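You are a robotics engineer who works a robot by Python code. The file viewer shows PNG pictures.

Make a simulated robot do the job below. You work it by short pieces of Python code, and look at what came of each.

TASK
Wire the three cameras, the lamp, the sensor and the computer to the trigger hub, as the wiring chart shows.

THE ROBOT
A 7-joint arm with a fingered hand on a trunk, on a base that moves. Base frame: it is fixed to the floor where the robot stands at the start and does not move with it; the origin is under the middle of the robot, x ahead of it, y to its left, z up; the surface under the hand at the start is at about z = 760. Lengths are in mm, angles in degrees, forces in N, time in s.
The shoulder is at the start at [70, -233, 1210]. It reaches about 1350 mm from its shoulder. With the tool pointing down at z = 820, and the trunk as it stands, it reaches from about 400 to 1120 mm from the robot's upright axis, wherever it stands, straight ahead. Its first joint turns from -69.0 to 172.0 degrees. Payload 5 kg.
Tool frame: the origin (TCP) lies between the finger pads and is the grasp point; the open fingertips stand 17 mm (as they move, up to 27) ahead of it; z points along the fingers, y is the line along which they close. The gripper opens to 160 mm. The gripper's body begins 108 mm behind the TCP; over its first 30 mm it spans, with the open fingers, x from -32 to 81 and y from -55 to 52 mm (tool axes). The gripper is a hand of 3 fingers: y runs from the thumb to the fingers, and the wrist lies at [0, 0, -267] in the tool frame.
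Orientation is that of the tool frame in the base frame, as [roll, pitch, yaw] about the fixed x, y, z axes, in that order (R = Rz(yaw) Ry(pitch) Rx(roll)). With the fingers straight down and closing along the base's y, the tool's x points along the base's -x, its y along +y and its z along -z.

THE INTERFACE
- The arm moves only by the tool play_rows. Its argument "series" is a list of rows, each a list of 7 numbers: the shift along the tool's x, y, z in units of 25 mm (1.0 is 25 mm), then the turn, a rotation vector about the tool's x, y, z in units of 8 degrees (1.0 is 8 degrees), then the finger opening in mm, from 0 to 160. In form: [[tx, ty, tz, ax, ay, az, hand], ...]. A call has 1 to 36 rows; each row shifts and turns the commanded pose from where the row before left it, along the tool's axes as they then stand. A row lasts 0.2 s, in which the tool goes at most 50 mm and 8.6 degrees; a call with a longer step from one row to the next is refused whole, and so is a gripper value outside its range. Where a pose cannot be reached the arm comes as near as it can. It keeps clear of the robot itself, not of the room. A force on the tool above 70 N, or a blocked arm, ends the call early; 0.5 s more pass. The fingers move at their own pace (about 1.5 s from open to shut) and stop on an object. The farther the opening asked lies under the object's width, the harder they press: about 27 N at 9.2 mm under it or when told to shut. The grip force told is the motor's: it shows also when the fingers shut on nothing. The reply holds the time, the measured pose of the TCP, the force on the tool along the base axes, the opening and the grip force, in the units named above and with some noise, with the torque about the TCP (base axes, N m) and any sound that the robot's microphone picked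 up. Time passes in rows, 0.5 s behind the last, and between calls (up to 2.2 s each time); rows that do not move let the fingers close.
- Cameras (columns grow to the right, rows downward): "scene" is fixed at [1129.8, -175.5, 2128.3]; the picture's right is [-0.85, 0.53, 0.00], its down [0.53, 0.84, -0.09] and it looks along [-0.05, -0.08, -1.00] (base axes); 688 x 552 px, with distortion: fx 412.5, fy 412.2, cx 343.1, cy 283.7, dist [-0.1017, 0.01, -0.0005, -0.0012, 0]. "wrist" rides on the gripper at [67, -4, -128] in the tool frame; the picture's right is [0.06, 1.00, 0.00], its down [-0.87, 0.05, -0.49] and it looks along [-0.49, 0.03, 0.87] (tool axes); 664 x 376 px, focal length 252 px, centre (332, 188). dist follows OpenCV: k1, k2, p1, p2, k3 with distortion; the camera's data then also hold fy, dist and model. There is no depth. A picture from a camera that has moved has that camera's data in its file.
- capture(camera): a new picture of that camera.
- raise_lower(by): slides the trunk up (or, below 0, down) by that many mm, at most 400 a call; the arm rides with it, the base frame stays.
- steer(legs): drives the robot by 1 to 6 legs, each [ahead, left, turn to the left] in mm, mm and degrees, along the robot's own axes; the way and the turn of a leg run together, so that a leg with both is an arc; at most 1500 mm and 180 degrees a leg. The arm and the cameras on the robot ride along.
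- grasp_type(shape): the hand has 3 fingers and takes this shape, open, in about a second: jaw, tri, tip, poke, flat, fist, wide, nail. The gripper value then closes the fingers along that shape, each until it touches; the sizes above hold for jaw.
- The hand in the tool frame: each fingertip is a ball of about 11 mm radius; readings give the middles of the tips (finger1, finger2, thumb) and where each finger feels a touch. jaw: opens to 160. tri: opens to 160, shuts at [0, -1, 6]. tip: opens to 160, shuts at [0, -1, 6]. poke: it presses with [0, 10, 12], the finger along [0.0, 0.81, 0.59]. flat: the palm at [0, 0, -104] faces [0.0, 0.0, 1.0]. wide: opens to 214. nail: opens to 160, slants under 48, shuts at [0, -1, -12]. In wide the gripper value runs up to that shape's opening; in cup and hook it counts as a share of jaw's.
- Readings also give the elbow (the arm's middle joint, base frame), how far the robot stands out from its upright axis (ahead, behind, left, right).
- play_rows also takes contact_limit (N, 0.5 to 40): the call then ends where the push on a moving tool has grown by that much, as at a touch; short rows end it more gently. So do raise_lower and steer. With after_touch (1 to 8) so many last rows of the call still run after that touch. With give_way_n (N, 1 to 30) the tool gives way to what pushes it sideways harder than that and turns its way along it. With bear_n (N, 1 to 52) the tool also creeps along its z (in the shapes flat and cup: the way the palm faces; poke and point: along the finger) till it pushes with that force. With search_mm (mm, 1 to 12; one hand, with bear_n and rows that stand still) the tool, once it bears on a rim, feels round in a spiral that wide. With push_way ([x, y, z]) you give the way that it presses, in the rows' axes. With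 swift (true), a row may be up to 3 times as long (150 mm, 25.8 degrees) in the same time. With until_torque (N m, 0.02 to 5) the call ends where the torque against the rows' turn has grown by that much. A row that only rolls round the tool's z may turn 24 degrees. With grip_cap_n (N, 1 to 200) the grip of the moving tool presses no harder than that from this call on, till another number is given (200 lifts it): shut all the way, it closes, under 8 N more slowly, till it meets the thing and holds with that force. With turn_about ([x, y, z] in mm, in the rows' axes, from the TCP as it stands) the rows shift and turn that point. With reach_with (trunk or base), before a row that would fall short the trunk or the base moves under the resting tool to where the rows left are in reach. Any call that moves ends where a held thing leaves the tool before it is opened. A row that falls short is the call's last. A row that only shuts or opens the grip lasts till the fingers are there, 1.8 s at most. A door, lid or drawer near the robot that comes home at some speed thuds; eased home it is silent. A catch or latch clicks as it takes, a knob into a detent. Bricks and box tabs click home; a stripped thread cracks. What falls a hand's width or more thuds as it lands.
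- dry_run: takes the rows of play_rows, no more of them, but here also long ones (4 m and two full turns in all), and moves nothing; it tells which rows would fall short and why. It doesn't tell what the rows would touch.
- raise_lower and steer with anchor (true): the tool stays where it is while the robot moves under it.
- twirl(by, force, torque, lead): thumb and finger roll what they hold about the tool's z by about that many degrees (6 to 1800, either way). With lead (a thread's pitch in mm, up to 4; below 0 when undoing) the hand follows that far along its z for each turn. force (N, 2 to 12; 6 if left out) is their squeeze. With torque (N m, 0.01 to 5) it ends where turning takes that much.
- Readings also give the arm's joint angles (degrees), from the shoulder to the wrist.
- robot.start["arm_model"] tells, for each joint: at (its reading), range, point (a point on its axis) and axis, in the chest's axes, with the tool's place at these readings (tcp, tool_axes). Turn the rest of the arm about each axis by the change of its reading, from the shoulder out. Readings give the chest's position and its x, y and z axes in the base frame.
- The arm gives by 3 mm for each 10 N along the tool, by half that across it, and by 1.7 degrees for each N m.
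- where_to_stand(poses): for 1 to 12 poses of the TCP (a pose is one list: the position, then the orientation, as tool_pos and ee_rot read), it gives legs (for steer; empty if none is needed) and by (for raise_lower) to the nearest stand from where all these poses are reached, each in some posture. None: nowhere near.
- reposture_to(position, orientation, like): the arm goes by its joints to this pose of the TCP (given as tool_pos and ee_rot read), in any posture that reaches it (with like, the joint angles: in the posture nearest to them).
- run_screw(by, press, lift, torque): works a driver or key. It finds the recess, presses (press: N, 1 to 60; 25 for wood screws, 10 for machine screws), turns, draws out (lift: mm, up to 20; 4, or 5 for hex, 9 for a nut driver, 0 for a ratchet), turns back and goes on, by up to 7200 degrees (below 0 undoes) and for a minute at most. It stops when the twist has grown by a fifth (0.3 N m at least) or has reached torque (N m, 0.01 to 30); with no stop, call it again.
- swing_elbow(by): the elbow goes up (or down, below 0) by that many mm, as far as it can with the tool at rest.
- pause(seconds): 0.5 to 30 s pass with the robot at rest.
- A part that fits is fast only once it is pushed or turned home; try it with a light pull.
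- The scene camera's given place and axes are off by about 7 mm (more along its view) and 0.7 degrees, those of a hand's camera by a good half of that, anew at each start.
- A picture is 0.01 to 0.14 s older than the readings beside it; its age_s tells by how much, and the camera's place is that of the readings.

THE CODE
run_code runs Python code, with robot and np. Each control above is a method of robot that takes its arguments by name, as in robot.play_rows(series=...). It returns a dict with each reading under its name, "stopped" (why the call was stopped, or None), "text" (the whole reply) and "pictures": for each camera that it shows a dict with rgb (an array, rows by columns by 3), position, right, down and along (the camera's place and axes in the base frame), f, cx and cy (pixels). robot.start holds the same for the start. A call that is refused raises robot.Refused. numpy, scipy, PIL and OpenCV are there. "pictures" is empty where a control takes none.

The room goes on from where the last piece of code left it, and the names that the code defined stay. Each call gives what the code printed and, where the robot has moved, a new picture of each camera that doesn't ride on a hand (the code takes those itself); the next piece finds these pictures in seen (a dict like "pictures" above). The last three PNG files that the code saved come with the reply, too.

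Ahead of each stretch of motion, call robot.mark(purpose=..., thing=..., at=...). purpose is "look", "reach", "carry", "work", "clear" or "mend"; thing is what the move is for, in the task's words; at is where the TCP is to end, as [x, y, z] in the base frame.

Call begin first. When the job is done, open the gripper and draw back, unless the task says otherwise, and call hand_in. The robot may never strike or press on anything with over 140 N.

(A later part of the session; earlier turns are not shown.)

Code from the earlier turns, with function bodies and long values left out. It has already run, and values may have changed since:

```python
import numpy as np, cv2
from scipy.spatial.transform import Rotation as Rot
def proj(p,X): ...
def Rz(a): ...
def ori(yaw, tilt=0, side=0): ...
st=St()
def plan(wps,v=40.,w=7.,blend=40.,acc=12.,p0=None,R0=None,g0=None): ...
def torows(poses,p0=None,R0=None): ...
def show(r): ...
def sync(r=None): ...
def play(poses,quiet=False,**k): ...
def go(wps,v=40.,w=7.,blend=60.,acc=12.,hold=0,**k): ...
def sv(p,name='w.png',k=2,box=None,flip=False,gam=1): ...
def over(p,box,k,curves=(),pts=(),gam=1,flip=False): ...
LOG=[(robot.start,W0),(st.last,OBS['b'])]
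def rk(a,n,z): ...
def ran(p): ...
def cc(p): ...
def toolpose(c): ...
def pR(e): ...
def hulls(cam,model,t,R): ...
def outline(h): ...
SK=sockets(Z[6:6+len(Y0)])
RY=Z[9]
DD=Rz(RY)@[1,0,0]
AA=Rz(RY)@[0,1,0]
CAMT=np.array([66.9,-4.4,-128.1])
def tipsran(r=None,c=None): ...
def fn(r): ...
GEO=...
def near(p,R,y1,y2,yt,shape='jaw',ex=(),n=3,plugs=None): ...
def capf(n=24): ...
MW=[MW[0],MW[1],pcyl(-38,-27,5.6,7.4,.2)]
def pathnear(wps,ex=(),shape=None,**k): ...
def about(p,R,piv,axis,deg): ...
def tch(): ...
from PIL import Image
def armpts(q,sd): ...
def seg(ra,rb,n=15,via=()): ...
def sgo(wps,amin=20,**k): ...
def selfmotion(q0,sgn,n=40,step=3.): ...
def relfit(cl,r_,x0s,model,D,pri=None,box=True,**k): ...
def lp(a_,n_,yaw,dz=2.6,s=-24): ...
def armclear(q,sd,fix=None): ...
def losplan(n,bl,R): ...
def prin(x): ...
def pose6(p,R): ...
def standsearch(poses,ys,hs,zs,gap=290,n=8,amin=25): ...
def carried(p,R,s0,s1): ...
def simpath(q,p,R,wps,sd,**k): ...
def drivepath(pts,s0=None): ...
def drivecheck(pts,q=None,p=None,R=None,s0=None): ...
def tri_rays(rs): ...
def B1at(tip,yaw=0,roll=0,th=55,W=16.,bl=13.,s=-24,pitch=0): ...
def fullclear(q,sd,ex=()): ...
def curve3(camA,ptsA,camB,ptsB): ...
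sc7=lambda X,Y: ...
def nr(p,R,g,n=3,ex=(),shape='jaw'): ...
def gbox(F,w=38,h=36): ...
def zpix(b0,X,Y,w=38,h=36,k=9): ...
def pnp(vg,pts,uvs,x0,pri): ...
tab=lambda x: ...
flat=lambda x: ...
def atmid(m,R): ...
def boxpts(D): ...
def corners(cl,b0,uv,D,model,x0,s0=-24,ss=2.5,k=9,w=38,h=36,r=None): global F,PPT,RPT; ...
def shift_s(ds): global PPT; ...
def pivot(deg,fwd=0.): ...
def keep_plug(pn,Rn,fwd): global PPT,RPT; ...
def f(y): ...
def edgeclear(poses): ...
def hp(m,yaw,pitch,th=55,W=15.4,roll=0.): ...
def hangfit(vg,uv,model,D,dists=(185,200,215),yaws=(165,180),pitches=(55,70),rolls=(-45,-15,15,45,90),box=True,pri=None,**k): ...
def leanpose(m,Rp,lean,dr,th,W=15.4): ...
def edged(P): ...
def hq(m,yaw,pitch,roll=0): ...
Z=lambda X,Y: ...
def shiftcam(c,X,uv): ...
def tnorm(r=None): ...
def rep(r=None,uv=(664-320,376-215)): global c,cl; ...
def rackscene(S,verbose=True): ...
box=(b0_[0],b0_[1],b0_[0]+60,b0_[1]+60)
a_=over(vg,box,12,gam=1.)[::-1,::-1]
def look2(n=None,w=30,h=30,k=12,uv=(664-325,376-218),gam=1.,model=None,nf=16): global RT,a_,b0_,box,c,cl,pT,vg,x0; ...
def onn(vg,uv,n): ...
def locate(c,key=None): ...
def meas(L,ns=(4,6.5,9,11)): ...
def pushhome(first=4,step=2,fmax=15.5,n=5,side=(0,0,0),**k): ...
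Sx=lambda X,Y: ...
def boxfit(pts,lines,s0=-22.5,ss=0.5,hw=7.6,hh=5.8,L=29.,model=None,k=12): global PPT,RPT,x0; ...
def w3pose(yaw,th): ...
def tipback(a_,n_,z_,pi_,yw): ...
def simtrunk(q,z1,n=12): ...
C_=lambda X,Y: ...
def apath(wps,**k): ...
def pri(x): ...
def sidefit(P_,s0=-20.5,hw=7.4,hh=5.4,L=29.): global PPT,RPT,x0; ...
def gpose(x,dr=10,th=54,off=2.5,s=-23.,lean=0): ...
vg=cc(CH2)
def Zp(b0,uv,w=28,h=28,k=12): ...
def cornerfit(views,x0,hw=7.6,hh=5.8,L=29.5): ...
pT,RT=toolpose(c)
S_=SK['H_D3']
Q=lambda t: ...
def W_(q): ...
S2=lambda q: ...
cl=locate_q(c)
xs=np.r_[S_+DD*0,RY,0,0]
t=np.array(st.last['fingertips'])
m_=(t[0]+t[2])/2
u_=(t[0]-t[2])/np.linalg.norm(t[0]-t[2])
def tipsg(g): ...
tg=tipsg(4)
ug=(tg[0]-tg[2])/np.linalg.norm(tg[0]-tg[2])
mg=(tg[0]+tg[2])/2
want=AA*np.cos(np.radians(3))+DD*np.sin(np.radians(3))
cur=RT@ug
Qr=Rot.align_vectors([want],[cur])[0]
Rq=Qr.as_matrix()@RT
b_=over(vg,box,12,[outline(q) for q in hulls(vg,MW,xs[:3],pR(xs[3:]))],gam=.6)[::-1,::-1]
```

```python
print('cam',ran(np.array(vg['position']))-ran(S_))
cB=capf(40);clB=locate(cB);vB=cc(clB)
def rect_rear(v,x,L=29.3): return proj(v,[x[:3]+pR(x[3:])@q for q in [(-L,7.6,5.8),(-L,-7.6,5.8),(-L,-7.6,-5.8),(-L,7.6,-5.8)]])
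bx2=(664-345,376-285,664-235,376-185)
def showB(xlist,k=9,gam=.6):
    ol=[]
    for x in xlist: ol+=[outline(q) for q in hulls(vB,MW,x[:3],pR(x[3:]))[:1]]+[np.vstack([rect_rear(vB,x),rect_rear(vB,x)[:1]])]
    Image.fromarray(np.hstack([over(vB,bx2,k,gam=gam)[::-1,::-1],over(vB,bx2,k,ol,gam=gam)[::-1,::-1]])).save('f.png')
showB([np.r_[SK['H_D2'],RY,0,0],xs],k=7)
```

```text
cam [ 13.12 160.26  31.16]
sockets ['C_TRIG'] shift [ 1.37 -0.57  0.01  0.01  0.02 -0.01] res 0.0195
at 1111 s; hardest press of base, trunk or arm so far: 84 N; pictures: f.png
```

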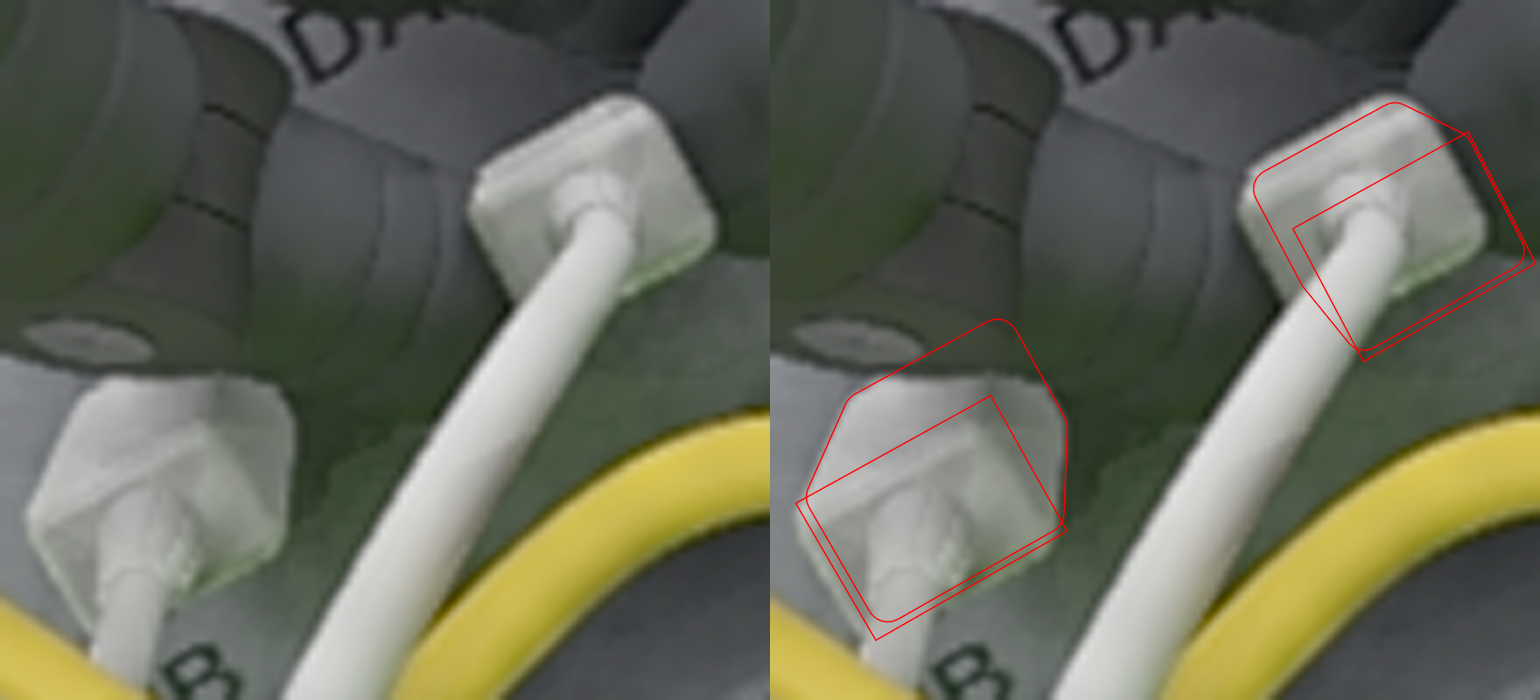

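```python
pT,RT=toolpose(clB);t=np.array(st.last['fingertips']);print((np.array([ran(pT+RT@q) for q in t])-ran(S_)).round(1))
tg=tipsg(16)
for yw in (-6,-10,-14,-18):
  for ro in (0,-8,-14):
    R=Rot.from_rotvec(DD*np.radians(ro)).as_matrix()@Rz(yw)@RT
    p=S_+AA*19.3-DD*17+[0,0,2.5]-R@tg[0]
    print(yw,ro,(np.array([ran(p+R@q) for q in tg])-ran(S_)).round(1).tolist(),[(d,k_[-4:],l) for d,k_,l in near(p,R,*tg[:,1],shape='jaw',n=3)])
print(GEO if len(str(GEO))<1500 else list(GEO))
```

```text
[[ 16.5  15.7   1.8]
 [-12.9  10.   18.3]
 [-16.5  19.2   0.8]]
-6 0 [[19.3, 17.0, 2.5], [1.6, 4.0, 22.9], [-20.0, 23.9, -5.2]] [(-5.7, 'hub', 'f20.0'), (-3.0, 'H_D2', 'f10.5'), (-2.9, 'SENS', 'th0.75')]
-6 -8 [[19.3, 17.0, 2.5], [4.6, 4.0, 25.2], [-20.7, 23.9, 0.3]] [(-5.7, 'hub', 'f20.0'), (-4.8, 'H_D2', 'f10.5'), (-2.6, 'SENS', 'th0.25')]
-6 -14 [[19.3, 17.0, 2.5], [7.0, 4.0, 26.6], [-20.7, 23.9, 4.5]] [(-6.1, 'H_D2', 'f10.5'), (-5.7, 'hub', 'f20.0'), (-2.5, 'SENS', 'th0.25')]
-10 0 [[19.3, 17.0, 2.5], [0.7, 5.3, 22.9], [-19.5, 26.7, -5.2]] [(-4.4, 'hub', 'f20.0'), (-3.1, 'H_D2', 'f10.5'), (-0.5, 'SENS', 'th0.25')]
-10 -8 [[19.3, 17.0, 2.5], [3.7, 5.3, 25.3], [-20.2, 26.7, 0.2]] [(-4.9, 'H_D2', 'f10.5'), (-4.4, 'hub', 'f20.0'), (-1.0, 'SENS', 'th0.25')]
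-10 -14 [[19.3, 17.0, 2.5], [6.2, 5.3, 26.8], [-20.2, 26.7, 4.4]] [(-6.3, 'H_D2', 'f10.5'), (-4.4, 'hub', 'f20.0'), (-0.9, 'SENS', 'th0.25')]
-14 0 [[19.3, 17.0, 2.5], [-0.1, 6.6, 22.9], [-18.7, 29.3, -5.2]] [(-3.2, 'H_D2', 'f10.5'), (-3.1, 'hub', 'f20.0'), (1.8, 'SENS', 'th0.25')]
-14 -8 [[19.3, 17.0, 2.5], [3.0, 6.6, 25.4], [-19.4, 29.3, 0.1]] [(-5.0, 'H_D2', 'f10.5'), (-3.1, 'hub', 'f20.0'), (1.2, 'SENS', 'th0.0')]
-14 -14 [[19.3, 17.0, 2.5], [5.4, 6.6, 27.0], [-19.4, 29.3, 4.2]] [(-6.4, 'H_D2', 'f10.5'), (-3.1, 'hub', 'f20.0'), (1.2, 'SENS', 'th0.0')]
-18 0 [[19.3, 17.0, 2.5], [-0.8, 8.0, 22.9], [-17.7, 32.0, -5.2]] [(-3.3, 'H_D2', 'f10.5'), (-1.7, 'hub', 'f20.0'), (3.3, 'SENS', 'th0.0')]
-18 -8 [[19.3, 17.0, 2.5], [2.3, 8.0, 25.5], [-18.5, 32.0, -0.0]] [(-5.1, 'H_D2', 'f10.5'), (-1.7, 'hub', 'f20.0'), (2.6, 'SENS', 'th0.0')]
-18 -14 [[19.3, 17.0, 2.5], [4.8, 8.0, 27.2], [-18.5, 32.0, 3.9]] [(-6.5, 'H_D2', 'f10.5'), (-1.7, 'hub', 'f20.0'), (2.5, 'SENS', 'th0.0')]
{'jaw': {'f': [(21, 6), (41.9, -10.6), (57, -50), (36, -104)], 't': [(-21.5, 5), (-34.3, -16), (-58, -53), (-36, -104)]}, 'nail': {'f': [(31.5, -11.2), (59, -19.6), (74.4, -61.3), (36, -104)], 't': [(-33.8, -12.7), (-58.2, -21.6), (-72.2, -62.2), (-36, -104)]}}
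at 1111 s; hardest press of base, trunk or arm so far: 84 N; pictures: none, as the robot has not moved
```

```python
robot.mark(purpose='work',thing='white plug in HUB DATA 3: take it farther back and press it home',at=(S_-DD*45).tolist())
offR=RT@st.R.T;print(np.degrees(Rot.from_matrix(offR).as_rotvec()))
off=AA*1.5+DD*1.2+np.array([0,0,-1.0])
R1=st.R.copy();p1=pT+AA*1.8-DD*0.3-[0,0,0.3]-off
RB=Rot.from_rotvec(DD*np.radians(4)).as_matrix()@Rz(-13)@R1
pB=S_+AA*19.0-DD*18+[0,0,3.0]-RB@tg[0]
print(near(pB,RB,*tg[:,1],shape='jaw',n=3),ran(p1)-ran(st.p))
ps=plan([(p1,R1,0)],v=5,acc=5)
r=play(ps,quiet=True);print(fn(r))
ps=plan([(pB-off,RB,16)],v=10,w=2.6,acc=10);ps=[(p,R,min(16,12+i*2.)) for i,(p,R,g) in enumerate(ps)]
ps=[(p,R,13. if i<2 else 16.) for i,(p,R,g) in enumerate(ps)]
r=play(ps+[ps[-1]]*2);print(fn(r),r['fingertips'],tnorm(r))
cB=capf(30);clB=locate(cB);vB=cc(clB);print((tipsran(c=clB)-ran(S_)).round(1))
bx2=(664-375,376-285,664-265,376-185);showB([np.r_[SK['H_D2'],RY,0,0],xs],k=7)
```

```text
[0.57 0.14 0.29]
[(-2.2, 'hub', 'f20.0'), (-1.9, 'H_D2', 'f10.5'), (2.0, 'H_SENS', 'th0.25')] [5.51 4.27 0.11]
[ 0.41  6.57 -1.1 ]
t 1113.6 pos [612.9, -126.9, 818.4] rot [134.9, 39.7, 90.4] F [-5.6, 1.5, 1.5] M [-0.06, -0.1, -0.05] w 17.5 gf 0.0 stop None
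[-1.62  5.75  0.94] [[15.2, 18.6, 6.2], [-14.9, 18.9, 5.7], [-0.1, -20.9, 5.1]] [None, [-7.1, -11.0, -4.0], None]
sockets ['C_TRIG'] shift [ 0.49  0.06 -0.16 -0.    0.01 -0.  ] res 0.0075
[[ 18.4  20.3   3.7]
 [ -2.   10.1  23.4]
 [-20.5  32.7  -7.5]]
at 1114 s; hardest press of base, trunk or arm so far: 84 N; pictures: scene, f.png
```

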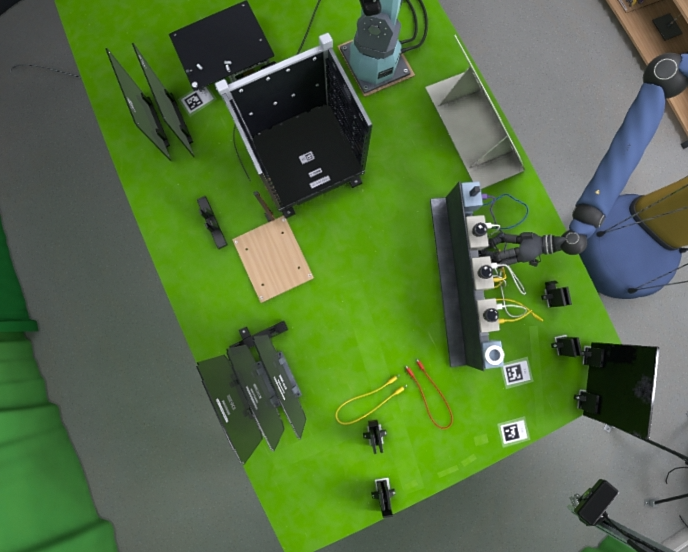

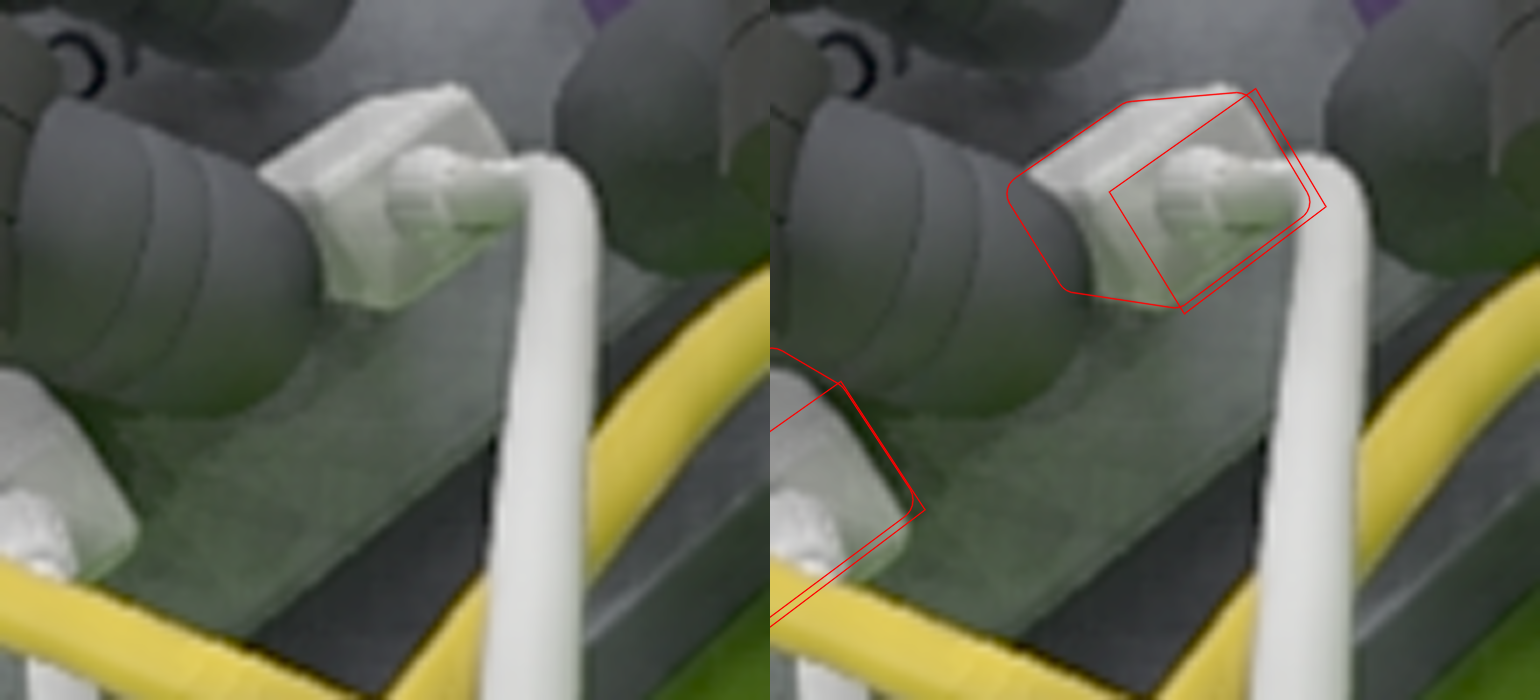

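```python
t4=tipsg(4.5);mg=(t4[0]+t4[2])/2
Rq2=Rz(-2)@Rq
pq=S_-DD*48+AA*0.8+[0,0,0.3]-Rq2@mg
wps=[(st.p-DD*10+AA*0.6+[0,0,1],st.R,16),(st.p-DD*22+AA*0.6+[0,0,1],Rz(3)@st.R,16),(pq-off,Rq2,4.5)]
ps=plan(wps,v=7,w=4,acc=4,blend=4);ps=[(p,R,16 if g>12 else g) for p,R,g in ps]
for p,R,g in ps:print(round(g,1),(np.array([ran(p+off+R@q) for q in tipsg(g)])-ran(S_)).round(1).tolist())
```

```text
16 [[19.2, 21.4, 3.3], [-1.2, 10.9, 22.6], [-18.4, 33.3, -6.8]]
16 [[19.5, 27.5, 3.9], [-0.9, 16.9, 23.1], [-18.1, 39.2, -6.2]]
16 [[19.8, 34.1, 4.0], [-0.4, 23.0, 23.3], [-18.1, 45.0, -6.1]]
16 [[20.0, 40.1, 3.9], [0.2, 28.5, 23.3], [-18.2, 49.9, -5.9]]
11.7 [[18.6, 43.3, 2.5], [0.0, 31.0, 22.6], [-16.9, 50.4, -3.7]]
7.1 [[17.0, 45.5, 1.1], [-0.2, 32.4, 22.0], [-15.3, 49.7, -1.2]]
4.5 [[15.9, 46.6, 0.4], [-0.4, 33.2, 21.7], [-14.3, 49.4, 0.2]]
at 1114 s; hardest press of base, trunk or arm so far: 84 N; pictures: none, as the robot has not moved
```

```python
ps=[(p,R,16 if i<5 else 4.5) for i,(p,R,g) in enumerate(ps)]
r=play(ps+[ps[-1]]*2);print(fn(r),r['fingertips'],tnorm(r))
cB=capf(30);clB=locate(cB);vB=cc(clB);print((tipsran(c=clB)-ran(S_)).round(1))
bx2=(664-375,376-265,664-265,376-165);showB([np.r_[SK['H_D2'],RY,0,0],xs],k=7)
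```

```text
t 1115.9 pos [595.5, -116.4, 819.1] rot [141.3, 44.9, 102.8] F [0.0, -0.4, -0.1] M [0.03, 0.01, 0.0] w 3.2 gf 0.1 stop None
[0.28 0.13 0.  ] [[15.5, 12.2, 6.0], [-15.0, 12.2, 6.4], [0.5, -13.2, 4.5]] [None, None, None]
sockets ['C_TRIG'] shift [ 0.64 -0.38  0.05  0.01  0.01 -0.01] res 0.0105
[[ 14.7  46.4  -0.3]
 [ -2.1  32.4  21. ]
 [-14.8  49.1  -0.2]]
at 1116 s; hardest press of base, trunk or arm so far: 84 N; pictures: scene, f.png
```

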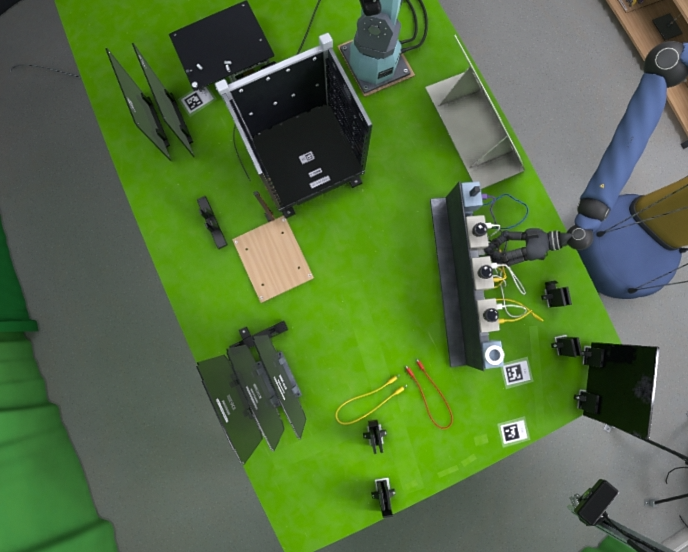

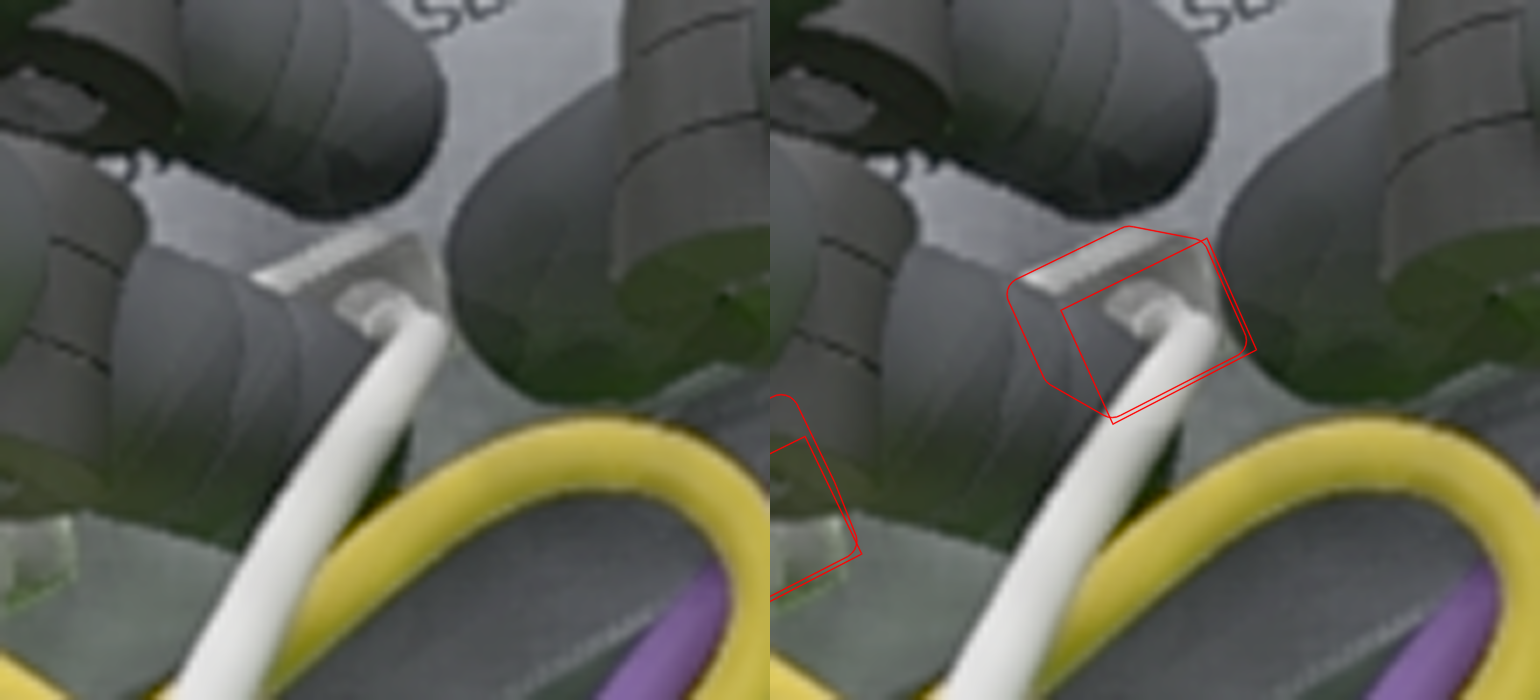

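```python
r=go([(st.p+DD*4+[0,0,0.6],None,None)],v=2,acc=2,quiet=True)
r=play([(st.p+DD*1.5,st.R,1.3),(st.p+DD*3,st.R,1.3)],quiet=True);print(fn(r),r['finger_force'],tnorm(r))
r=pushhome(3,2.5,fmax=16,n=6)
```

```text
[4.12 1.83 0.8 ] 17.2 [[-5.7, -11.4, -2.4], [-0.5, -4.0, -10.9], [9.0, -3.5, -0.1]]
t 1119.0 F [4.3 7.6 2.2] gf 17.1 mid [ 3.3 39.2  2.5] f2 [-7.  28.1 20.8] [[-5.6, -10.5, -2.5], [1.3, -1.9, -10.9], [7.6, -4.1, 1.3]] None None
t 1119.8 F [ 4.6 10.2  1.2] gf 17.1 mid [ 4.  38.8  1.6] f2 [-7.4 29.8 18.7] [[-5.4, -9.4, -1.8], None, [6.4, -3.3, 0.9]] None None
t 1120.7 F [ 4.7 13.8  1.2] gf 16.9 mid [ 4.3 37.3  1.1] f2 [-7.1 28.2 18.1] [[-4.9, -10.6, -2.1], None, [4.7, -4.1, 2.8]] None None
t 1121.6 F [ 4.4 18.1  0.6] gf 17.0 mid [ 4.7 37.2  1.3] f2 [-6.7 27.7 18.3] [[-5.0, -11.0, -1.6], None, [4.0, -5.4, 1.7]] None None
at 1122 s; hardest press of base, trunk or arm so far: 84 N; pictures: scene
```

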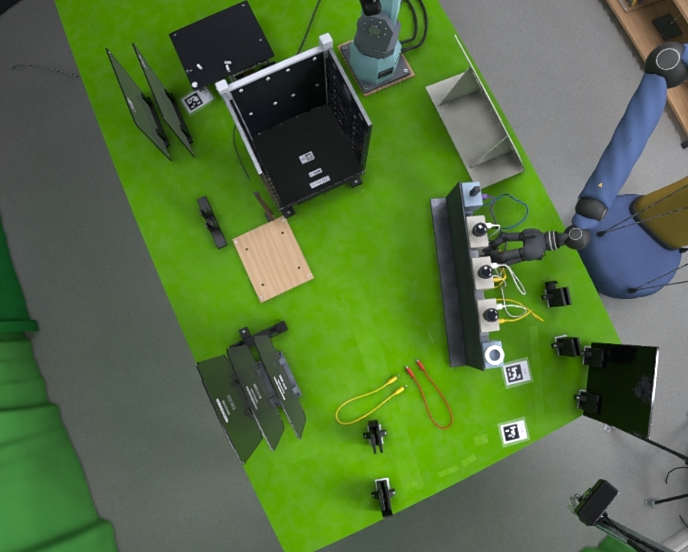

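```python
print(st.last['fingertips'],st.last['moment'])
cB=capf(30);clB=locate(cB);vB=cc(clB);print((tipsran(c=clB)-ran(S_)).round(1))
bx2=(664-375,376-265,664-265,376-165);showB([np.r_[SK['H_D2'],RY,0,0],xs],k=7);sv(cB,'w.png',2,flip=True)
```

```text
[[15.5, 10.3, 7.5], [-14.7, 2.8, 4.3], [0.2, -6.8, 4.1]] [0.21, 0.04, 0.21]
sockets ['C_TRIG'] shift [ 1.98  0.86 -0.71 -0.02  0.04 -0.02] res 0.0315
[[16.1 36.7 -1.2]
 [-6.7 27.7 18.3]
 [-6.6 37.8  3.7]]
at 1122 s; hardest press of base, trunk or arm so far: 84 N; pictures: f.png, w.png
```

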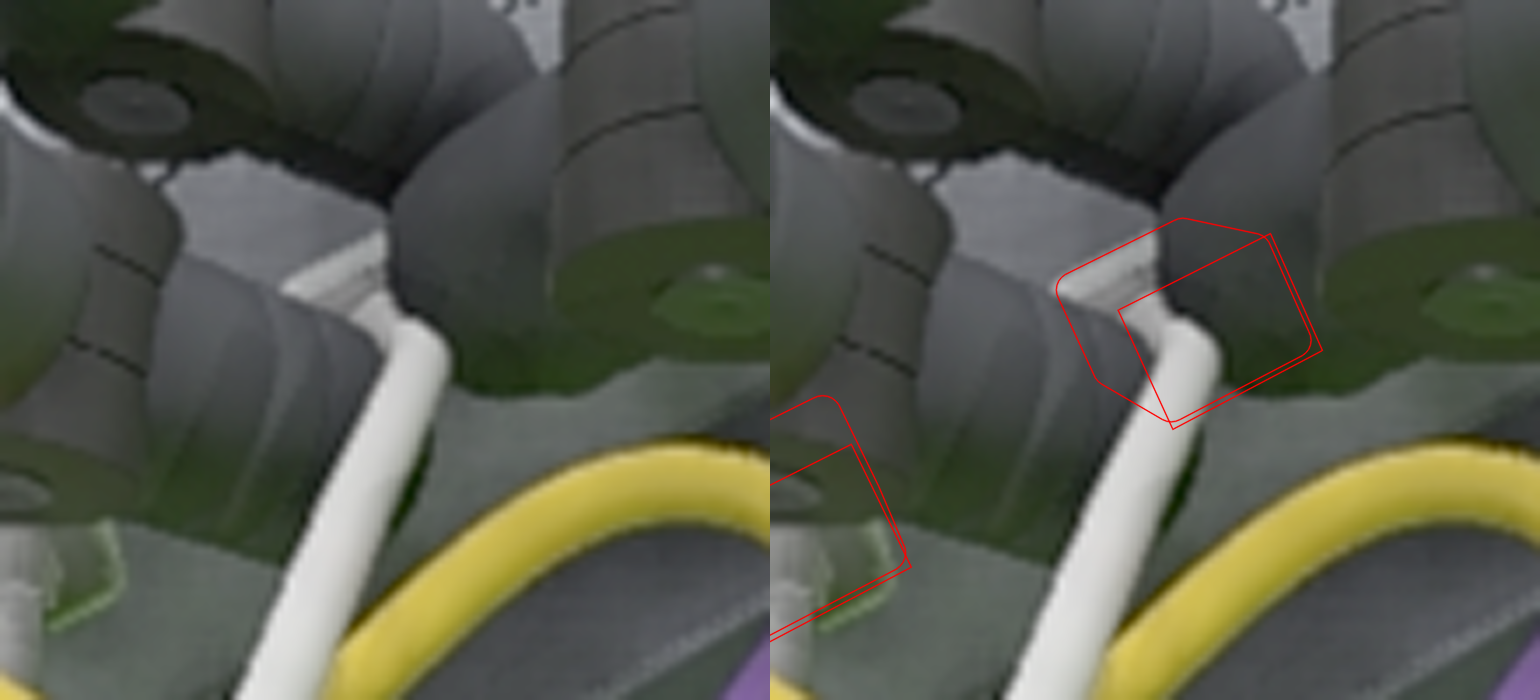

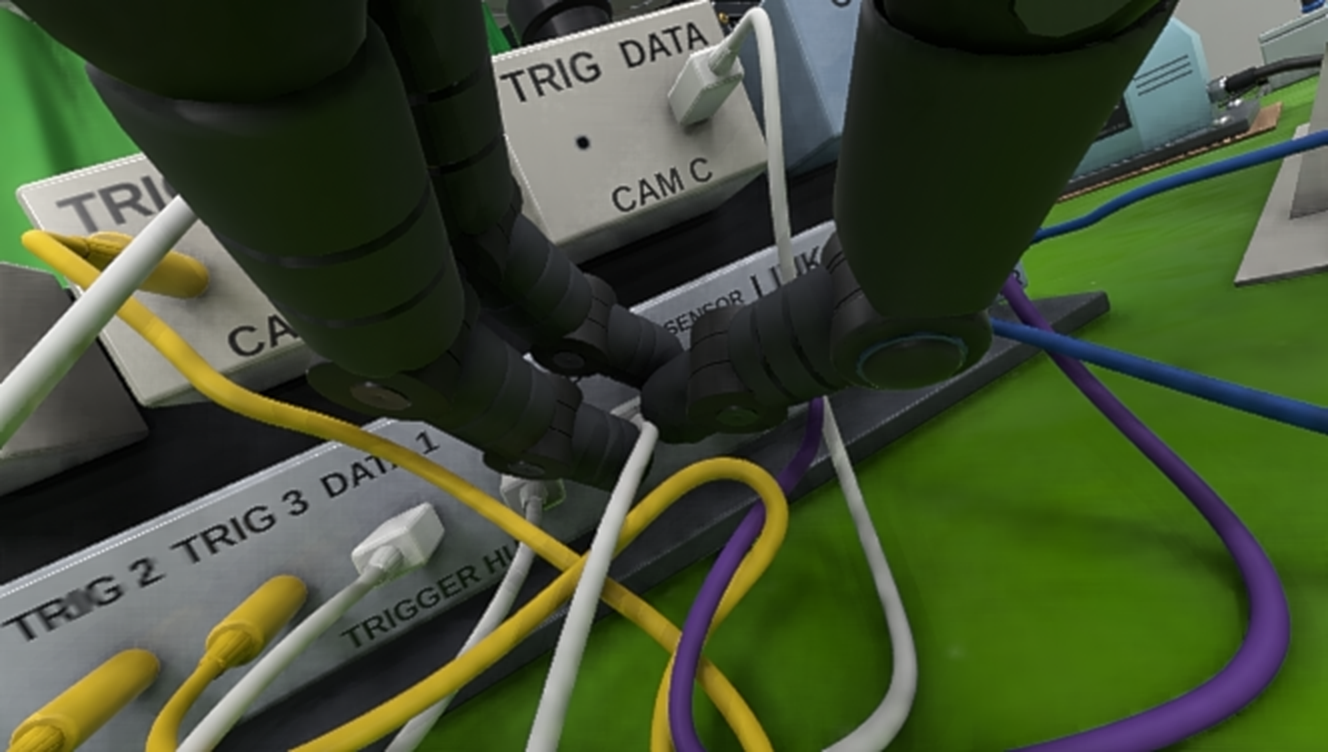

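```python
r=pushhome(-1,0.8,fmax=30,n=1,side=-AA*4.5)
cB=capf(30);clB=locate(cB);vB=cc(clB);print((tipsran(c=clB)-ran(S_)).round(1),r['fingertips'])
showB([np.r_[SK['H_D2'],RY,0,0],xs],k=7)
```

```text
t 1122.7 F [ 9.2 15.7 -0.1] gf 17.1 mid [ 2.5 36.2  1.2] f2 [-8.6 27.3 18.2] [[-3.4, -11.2, -1.6], None, [5.2, -4.7, 2.7]] None None
sockets ['C_TRIG'] shift [ 1.9  -0.84  0.07  0.02  0.04 -0.02] res 0.03
[[13.5 35.1 -1.2]
 [-8.6 27.3 18.2]
 [-8.6 37.4  3.7]] [[14.5, 10.3, 8.6], [-14.7, 2.8, 4.3], [0.2, -6.8, 4.1]]
at 1123 s; hardest press of base, trunk or arm so far: 84 N; pictures: scene, f.png
```

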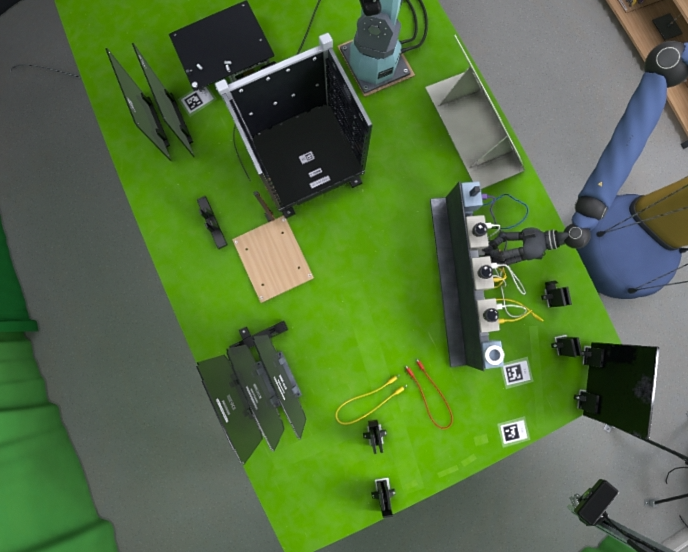

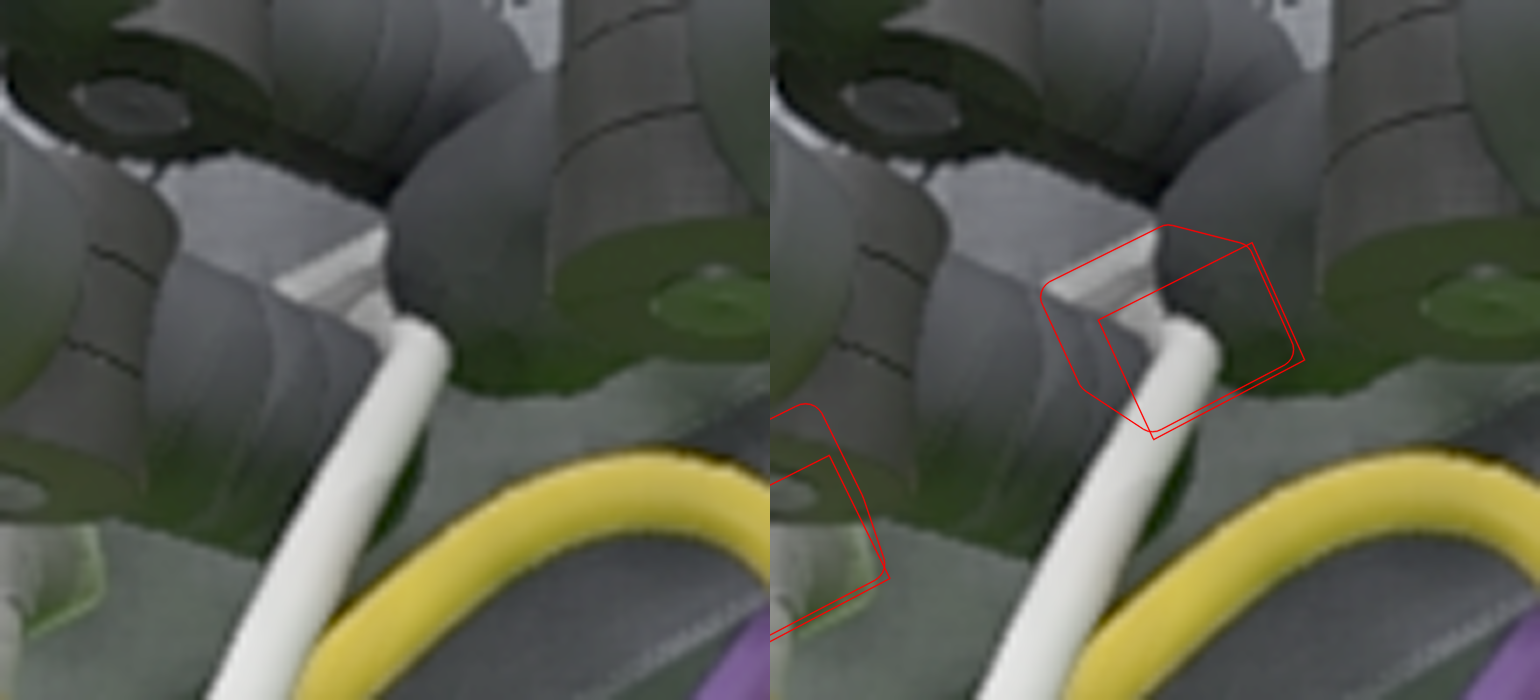

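```python
_play_rows=robot.play_rows
def play(poses,quiet=False,**k):
    for i in range(0,len(poses),36):
        ch=poses[i:i+36]
        r=robot.play_rows(series=torows(ch),**k);st.last=r
        st.p,st.R,st.g=np.array(ch[-1][0]),ch[-1][1],ch[-1][2]
        if r.get('heard'): print('HEARD',r['time_s'],r['heard'])
        if r['stopped']:
            sync(r);print(r['text']);return r
    if not quiet: show(r)
    return r
print(type(LOG),len(LOG),str(LOG)[-300:])
r=pushhome(-8,0,fmax=30,n=1,side=AA*3.5)
cB=capf(30);clB=locate(cB);vB=cc(clB);print((tipsran(c=clB)-ran(S_)).round(1),r['fingertips'])
r=pushhome(-2.5,0,fmax=30,n=1)
cB=capf(30);clB=locate(cB);vB=cc(clB);print((tipsran(c=clB)-ran(S_)).round(1),r['fingertips'])
showB([np.r_[SK['H_D2'],RY,0,0],xs],k=7)
```

```text
<class 'list'> 126 .5 , 168.25,  78.8 ],
        [ 92.7 , 171.25,  80.75]],

       [[ 59.7 ,  67.25,  55.95],
        [ 59.45,  67.05,  55.5 ],
        [ 59.4 ,  66.85,  55.3 ],
        ...,
        [ 88.1 , 164.15,  76.45],
        [ 90.3 , 167.45,  78.25],
        [ 92.7 , 170.95,  80.7 ]]], shape=(376, 664, 3))})]
t 1124.2 F [ 4.   0.3 -0.2] gf 16.9 mid [ 2.3 37.2  1.8] f2 [-9.1 28.7 18.5] [[-3.1, -11.2, -0.7], None, [4.7, -2.8, 2.6]] None None
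sockets ['C_TRIG'] shift [ 1.   -0.37 -0.    0.01  0.02 -0.01] res 0.0165
[[13.1 36.1 -1. ]
 [-9.1 28.7 18.5]
 [-8.4 38.3  4.6]] [[14.5, 10.3, 8.6], [-14.7, 2.8, 4.3], [-0.2, -5.9, 4.0]]
t 1125.1 F [ 2.8 -4.3 -0. ] gf 16.1 mid [ 2.1 38.5  1.5] f2 [-9.7 28.9 17.8] [[-4.2, -12.0, -2.7], None, [4.4, -2.4, 2.7]] None None
sockets ['C_TRIG'] shift [ 0.31  0.66 -0.35 -0.02  0.01 -0.  ] res 0.0105
[[12.8 37.4 -1.3]
 [-9.7 28.9 17.8]
 [-8.7 39.6  4.3]] [[14.5, 10.3, 8.6], [-15.1, 2.7, 5.5], [-0.2, -5.9, 4.0]]
at 1125 s; hardest press of base, trunk or arm so far: 84 N; pictures: scene, f.png
```

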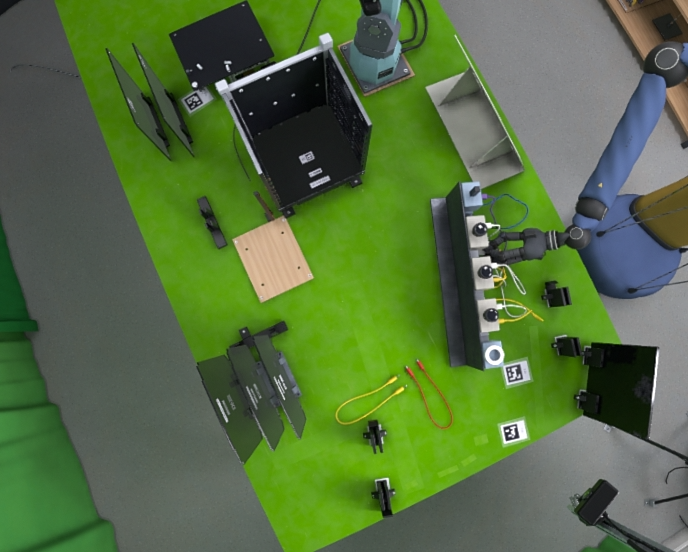

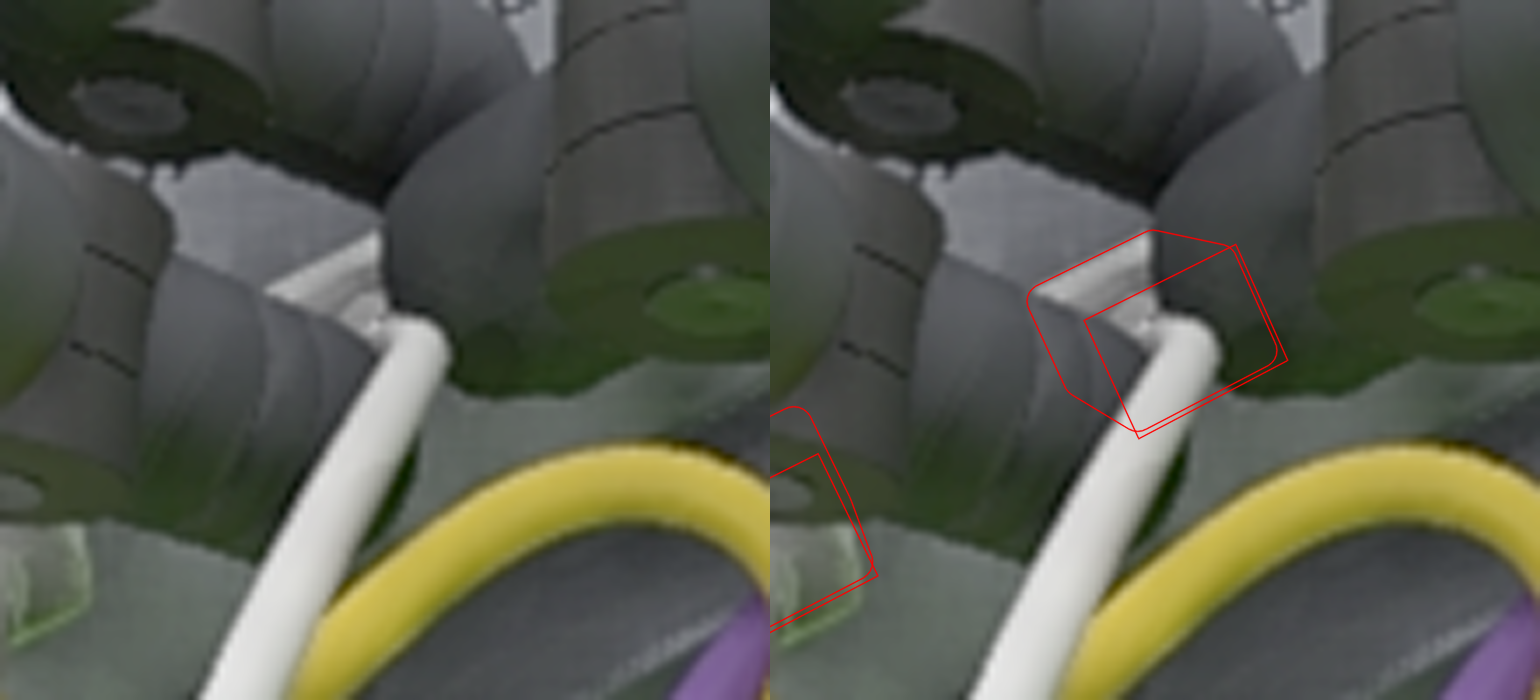

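```python
r=pushhome(-0.4,0,fmax=30,n=1,side=AA*4.5)
cB=capf(30);clB=locate(cB);vB=cc(clB);print((tipsran(c=clB)-ran(S_)).round(1),r['fingertips'])
showB([np.r_[SK['H_D2'],RY,0,0],xs],k=7)
```

```text
t 1126.2 F [-0.3 -5.4  0. ] gf 16.9 mid [ 3.6 37.9  2.1] f2 [-8.2 28.4 18.5] [[-3.1, -11.5, -3.0], None, [4.8, -2.8, 3.0]] None None
sockets ['C_TRIG'] shift [ 2.35  0.36 -0.56 -0.01  0.05 -0.02] res 0.0375
[[14.3 36.7 -0.7]
 [-8.2 28.4 18.5]
 [-7.2 39.1  5. ]] [[14.5, 10.3, 8.6], [-15.1, 2.7, 5.5], [-0.2, -5.9, 4.0]]
at 1126 s; hardest press of base, trunk or arm so far: 84 N; pictures: scene, f.png
```

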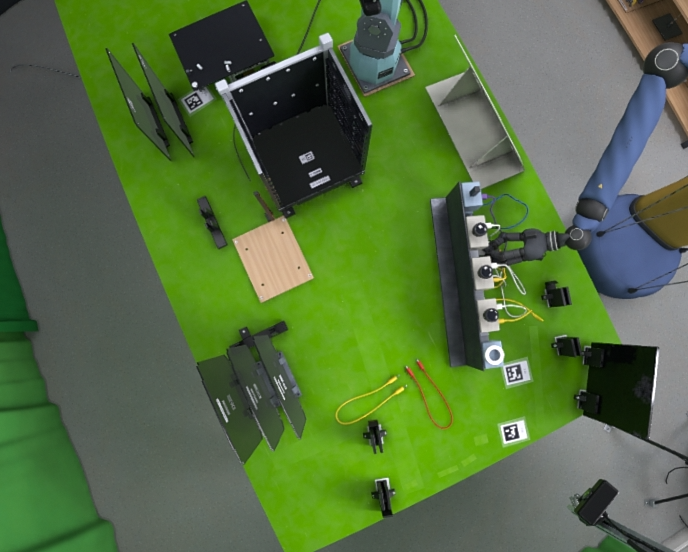

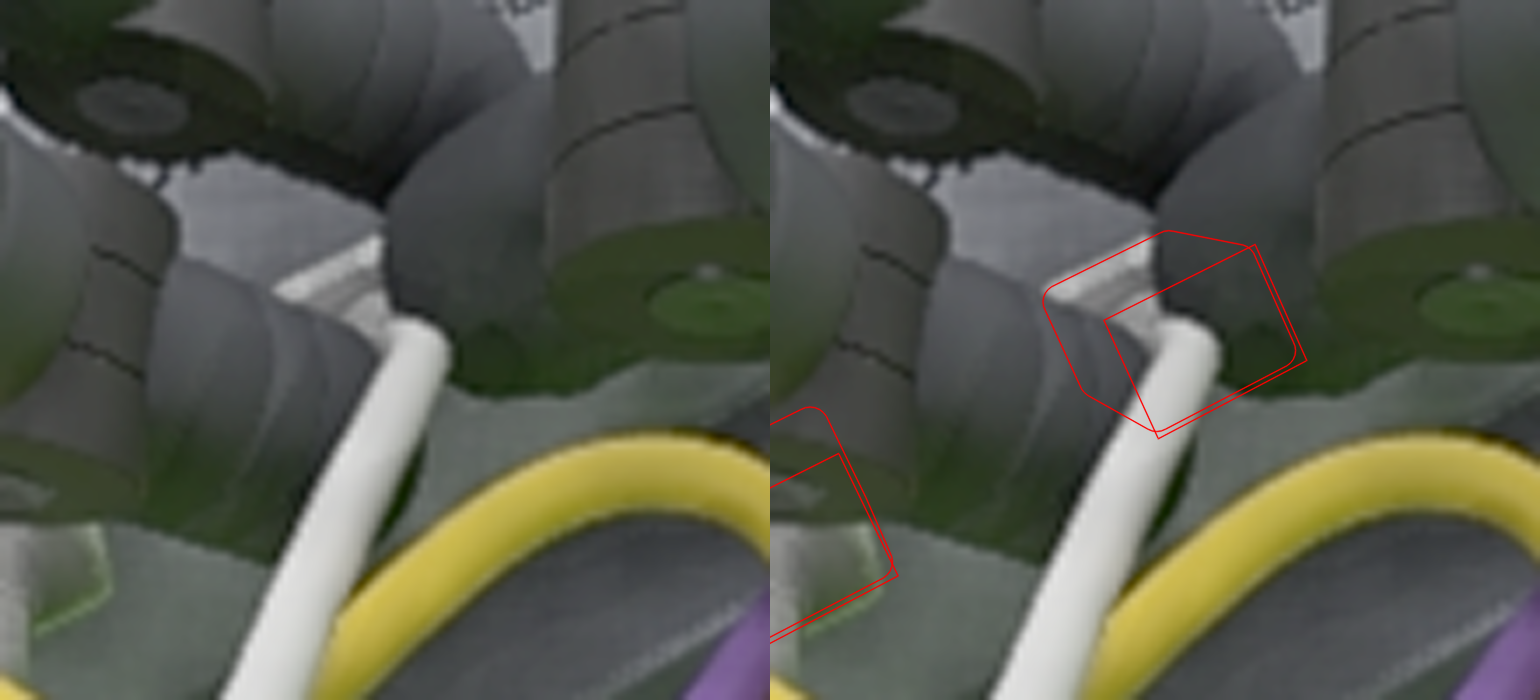

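```python
robot.mark(purpose='clear',thing='white plug in HUB DATA 3',at=rk(-80,110,900).tolist())
p0=st.p+DD*2.7-AA*1.0
r=play([(p0,st.R,1.3),(p0-DD*1,st.R,14),(p0-DD*3,st.R,14)],quiet=True);print(fn(r),r.get('touch'))
Rs_=ori(RY,25,0);print(Rs_[:,2],Rs_[:,0])
w1=(st.p-DD*14+[0,0,8],st.R,16);w2=(rk(-80,85,872),Rot.from_rotvec(Rot.from_matrix(Rs_@st.R.T).as_rotvec()*.45).as_matrix()@st.R,30)
w3=(rk(-76,105,892),Rs_,70)
wps=[w1,w2,w3];print(pathnear(wps),apath(wps))
cam_=w3[0]+Rs_@CAMT;print(ran(cam_))
```

```text
[ 0.31 -0.63  0.  ] None
[ 0.38 -0.19 -0.91] [-0.81  0.4  -0.42]
[('H_D2', (11.6, 'f10.0')), ('H_SENS', (14.9, 'th0.0')), ('B_DATA', (25.7, 'f21.0')), ('hub', (27.0, 'f20.0'))] ((102, 'holder1'), 13, array([ 23.,  49., -21.,  87., -71., -56.,  38.]), array([  39., -257., 1201.]))
[-80.4  219.77 979.82]
at 1128 s; hardest press of base, trunk or arm so far: 84 N; pictures: scene
```

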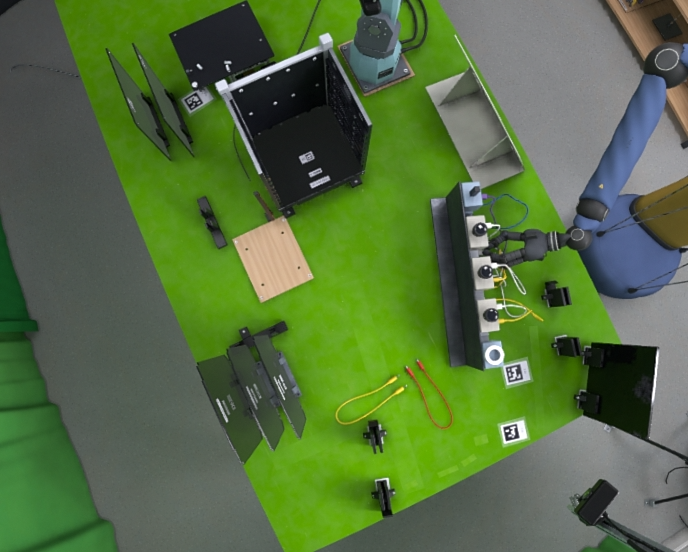

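```python
CA=locate(capf(30))
Rs_=ori(RY,18,0)
w2=(rk(-80,82,868),Rot.from_rotvec(Rot.from_matrix(Rs_@st.R.T).as_rotvec()*.4).as_matrix()@st.R,24);w3=(rk(-78,100,888),Rs_,46)
wps=[w1,w2,w3];print(pathnear(wps))
r=sgo(wps,v=16,w=5,blend=15,acc=5,hold=2);print(r.get('touch'))
CB=locate(capf(30));vB=cc(CB);sv(CB,'w.png',2,flip=True)
u=proj(vB,SK['H_D3']+AA*20-DD*15)[0].astype(int);bx2=(u[0]-55,u[1]-35,u[0]+55,u[1]+35)
ol=[]
for n_ in ('H_D1','H_D2','H_D3'):
    x=np.r_[SK[n_],RY,0,0];ol+=[outline(hulls(vB,MW,x[:3],pR(x[3:]))[0])]
Image.fromarray(np.vstack([over(vB,bx2,10,gam=.8)[::-1,::-1],over(vB,bx2,10,ol,gam=.8)[::-1,::-1]])).save('f.png')
```

```text
sockets ['C_TRIG'] shift [ 1.42  0.17 -0.3  -0.01  0.03 -0.01] res 0.0225
[('H_D2', (11.4, 'f10.25')), ('H_SENS', (14.8, 'th0.0')), ('B_DATA', (25.9, 'f21.0')), ('hub', (26.8, 'f20.0'))]
14 clear (77, 'holder1') | every row is in reach
arm ((102, 'holder1'), 5, array([ 27.,  48., -21.,  81., -79., -51.,  40.]), array([  66., -240., 1207.]))
t 1131.0 pos [553.1, -89.3, 887.6] rot [179.6, 17.9, 153.5] F [-0.6, 0.5, 0.3] M [0.02, 0.0, 0.01] w 44.4 gf 0.1 stop None
None
sockets ['C_TRIG'] shift [ 1.88 -0.54  0.47  0.02  0.04 -0.01] res 0.0345
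at 1131 s; hardest press of base, trunk or arm so far: 84 N; pictures: scene, w.png, f.png
```

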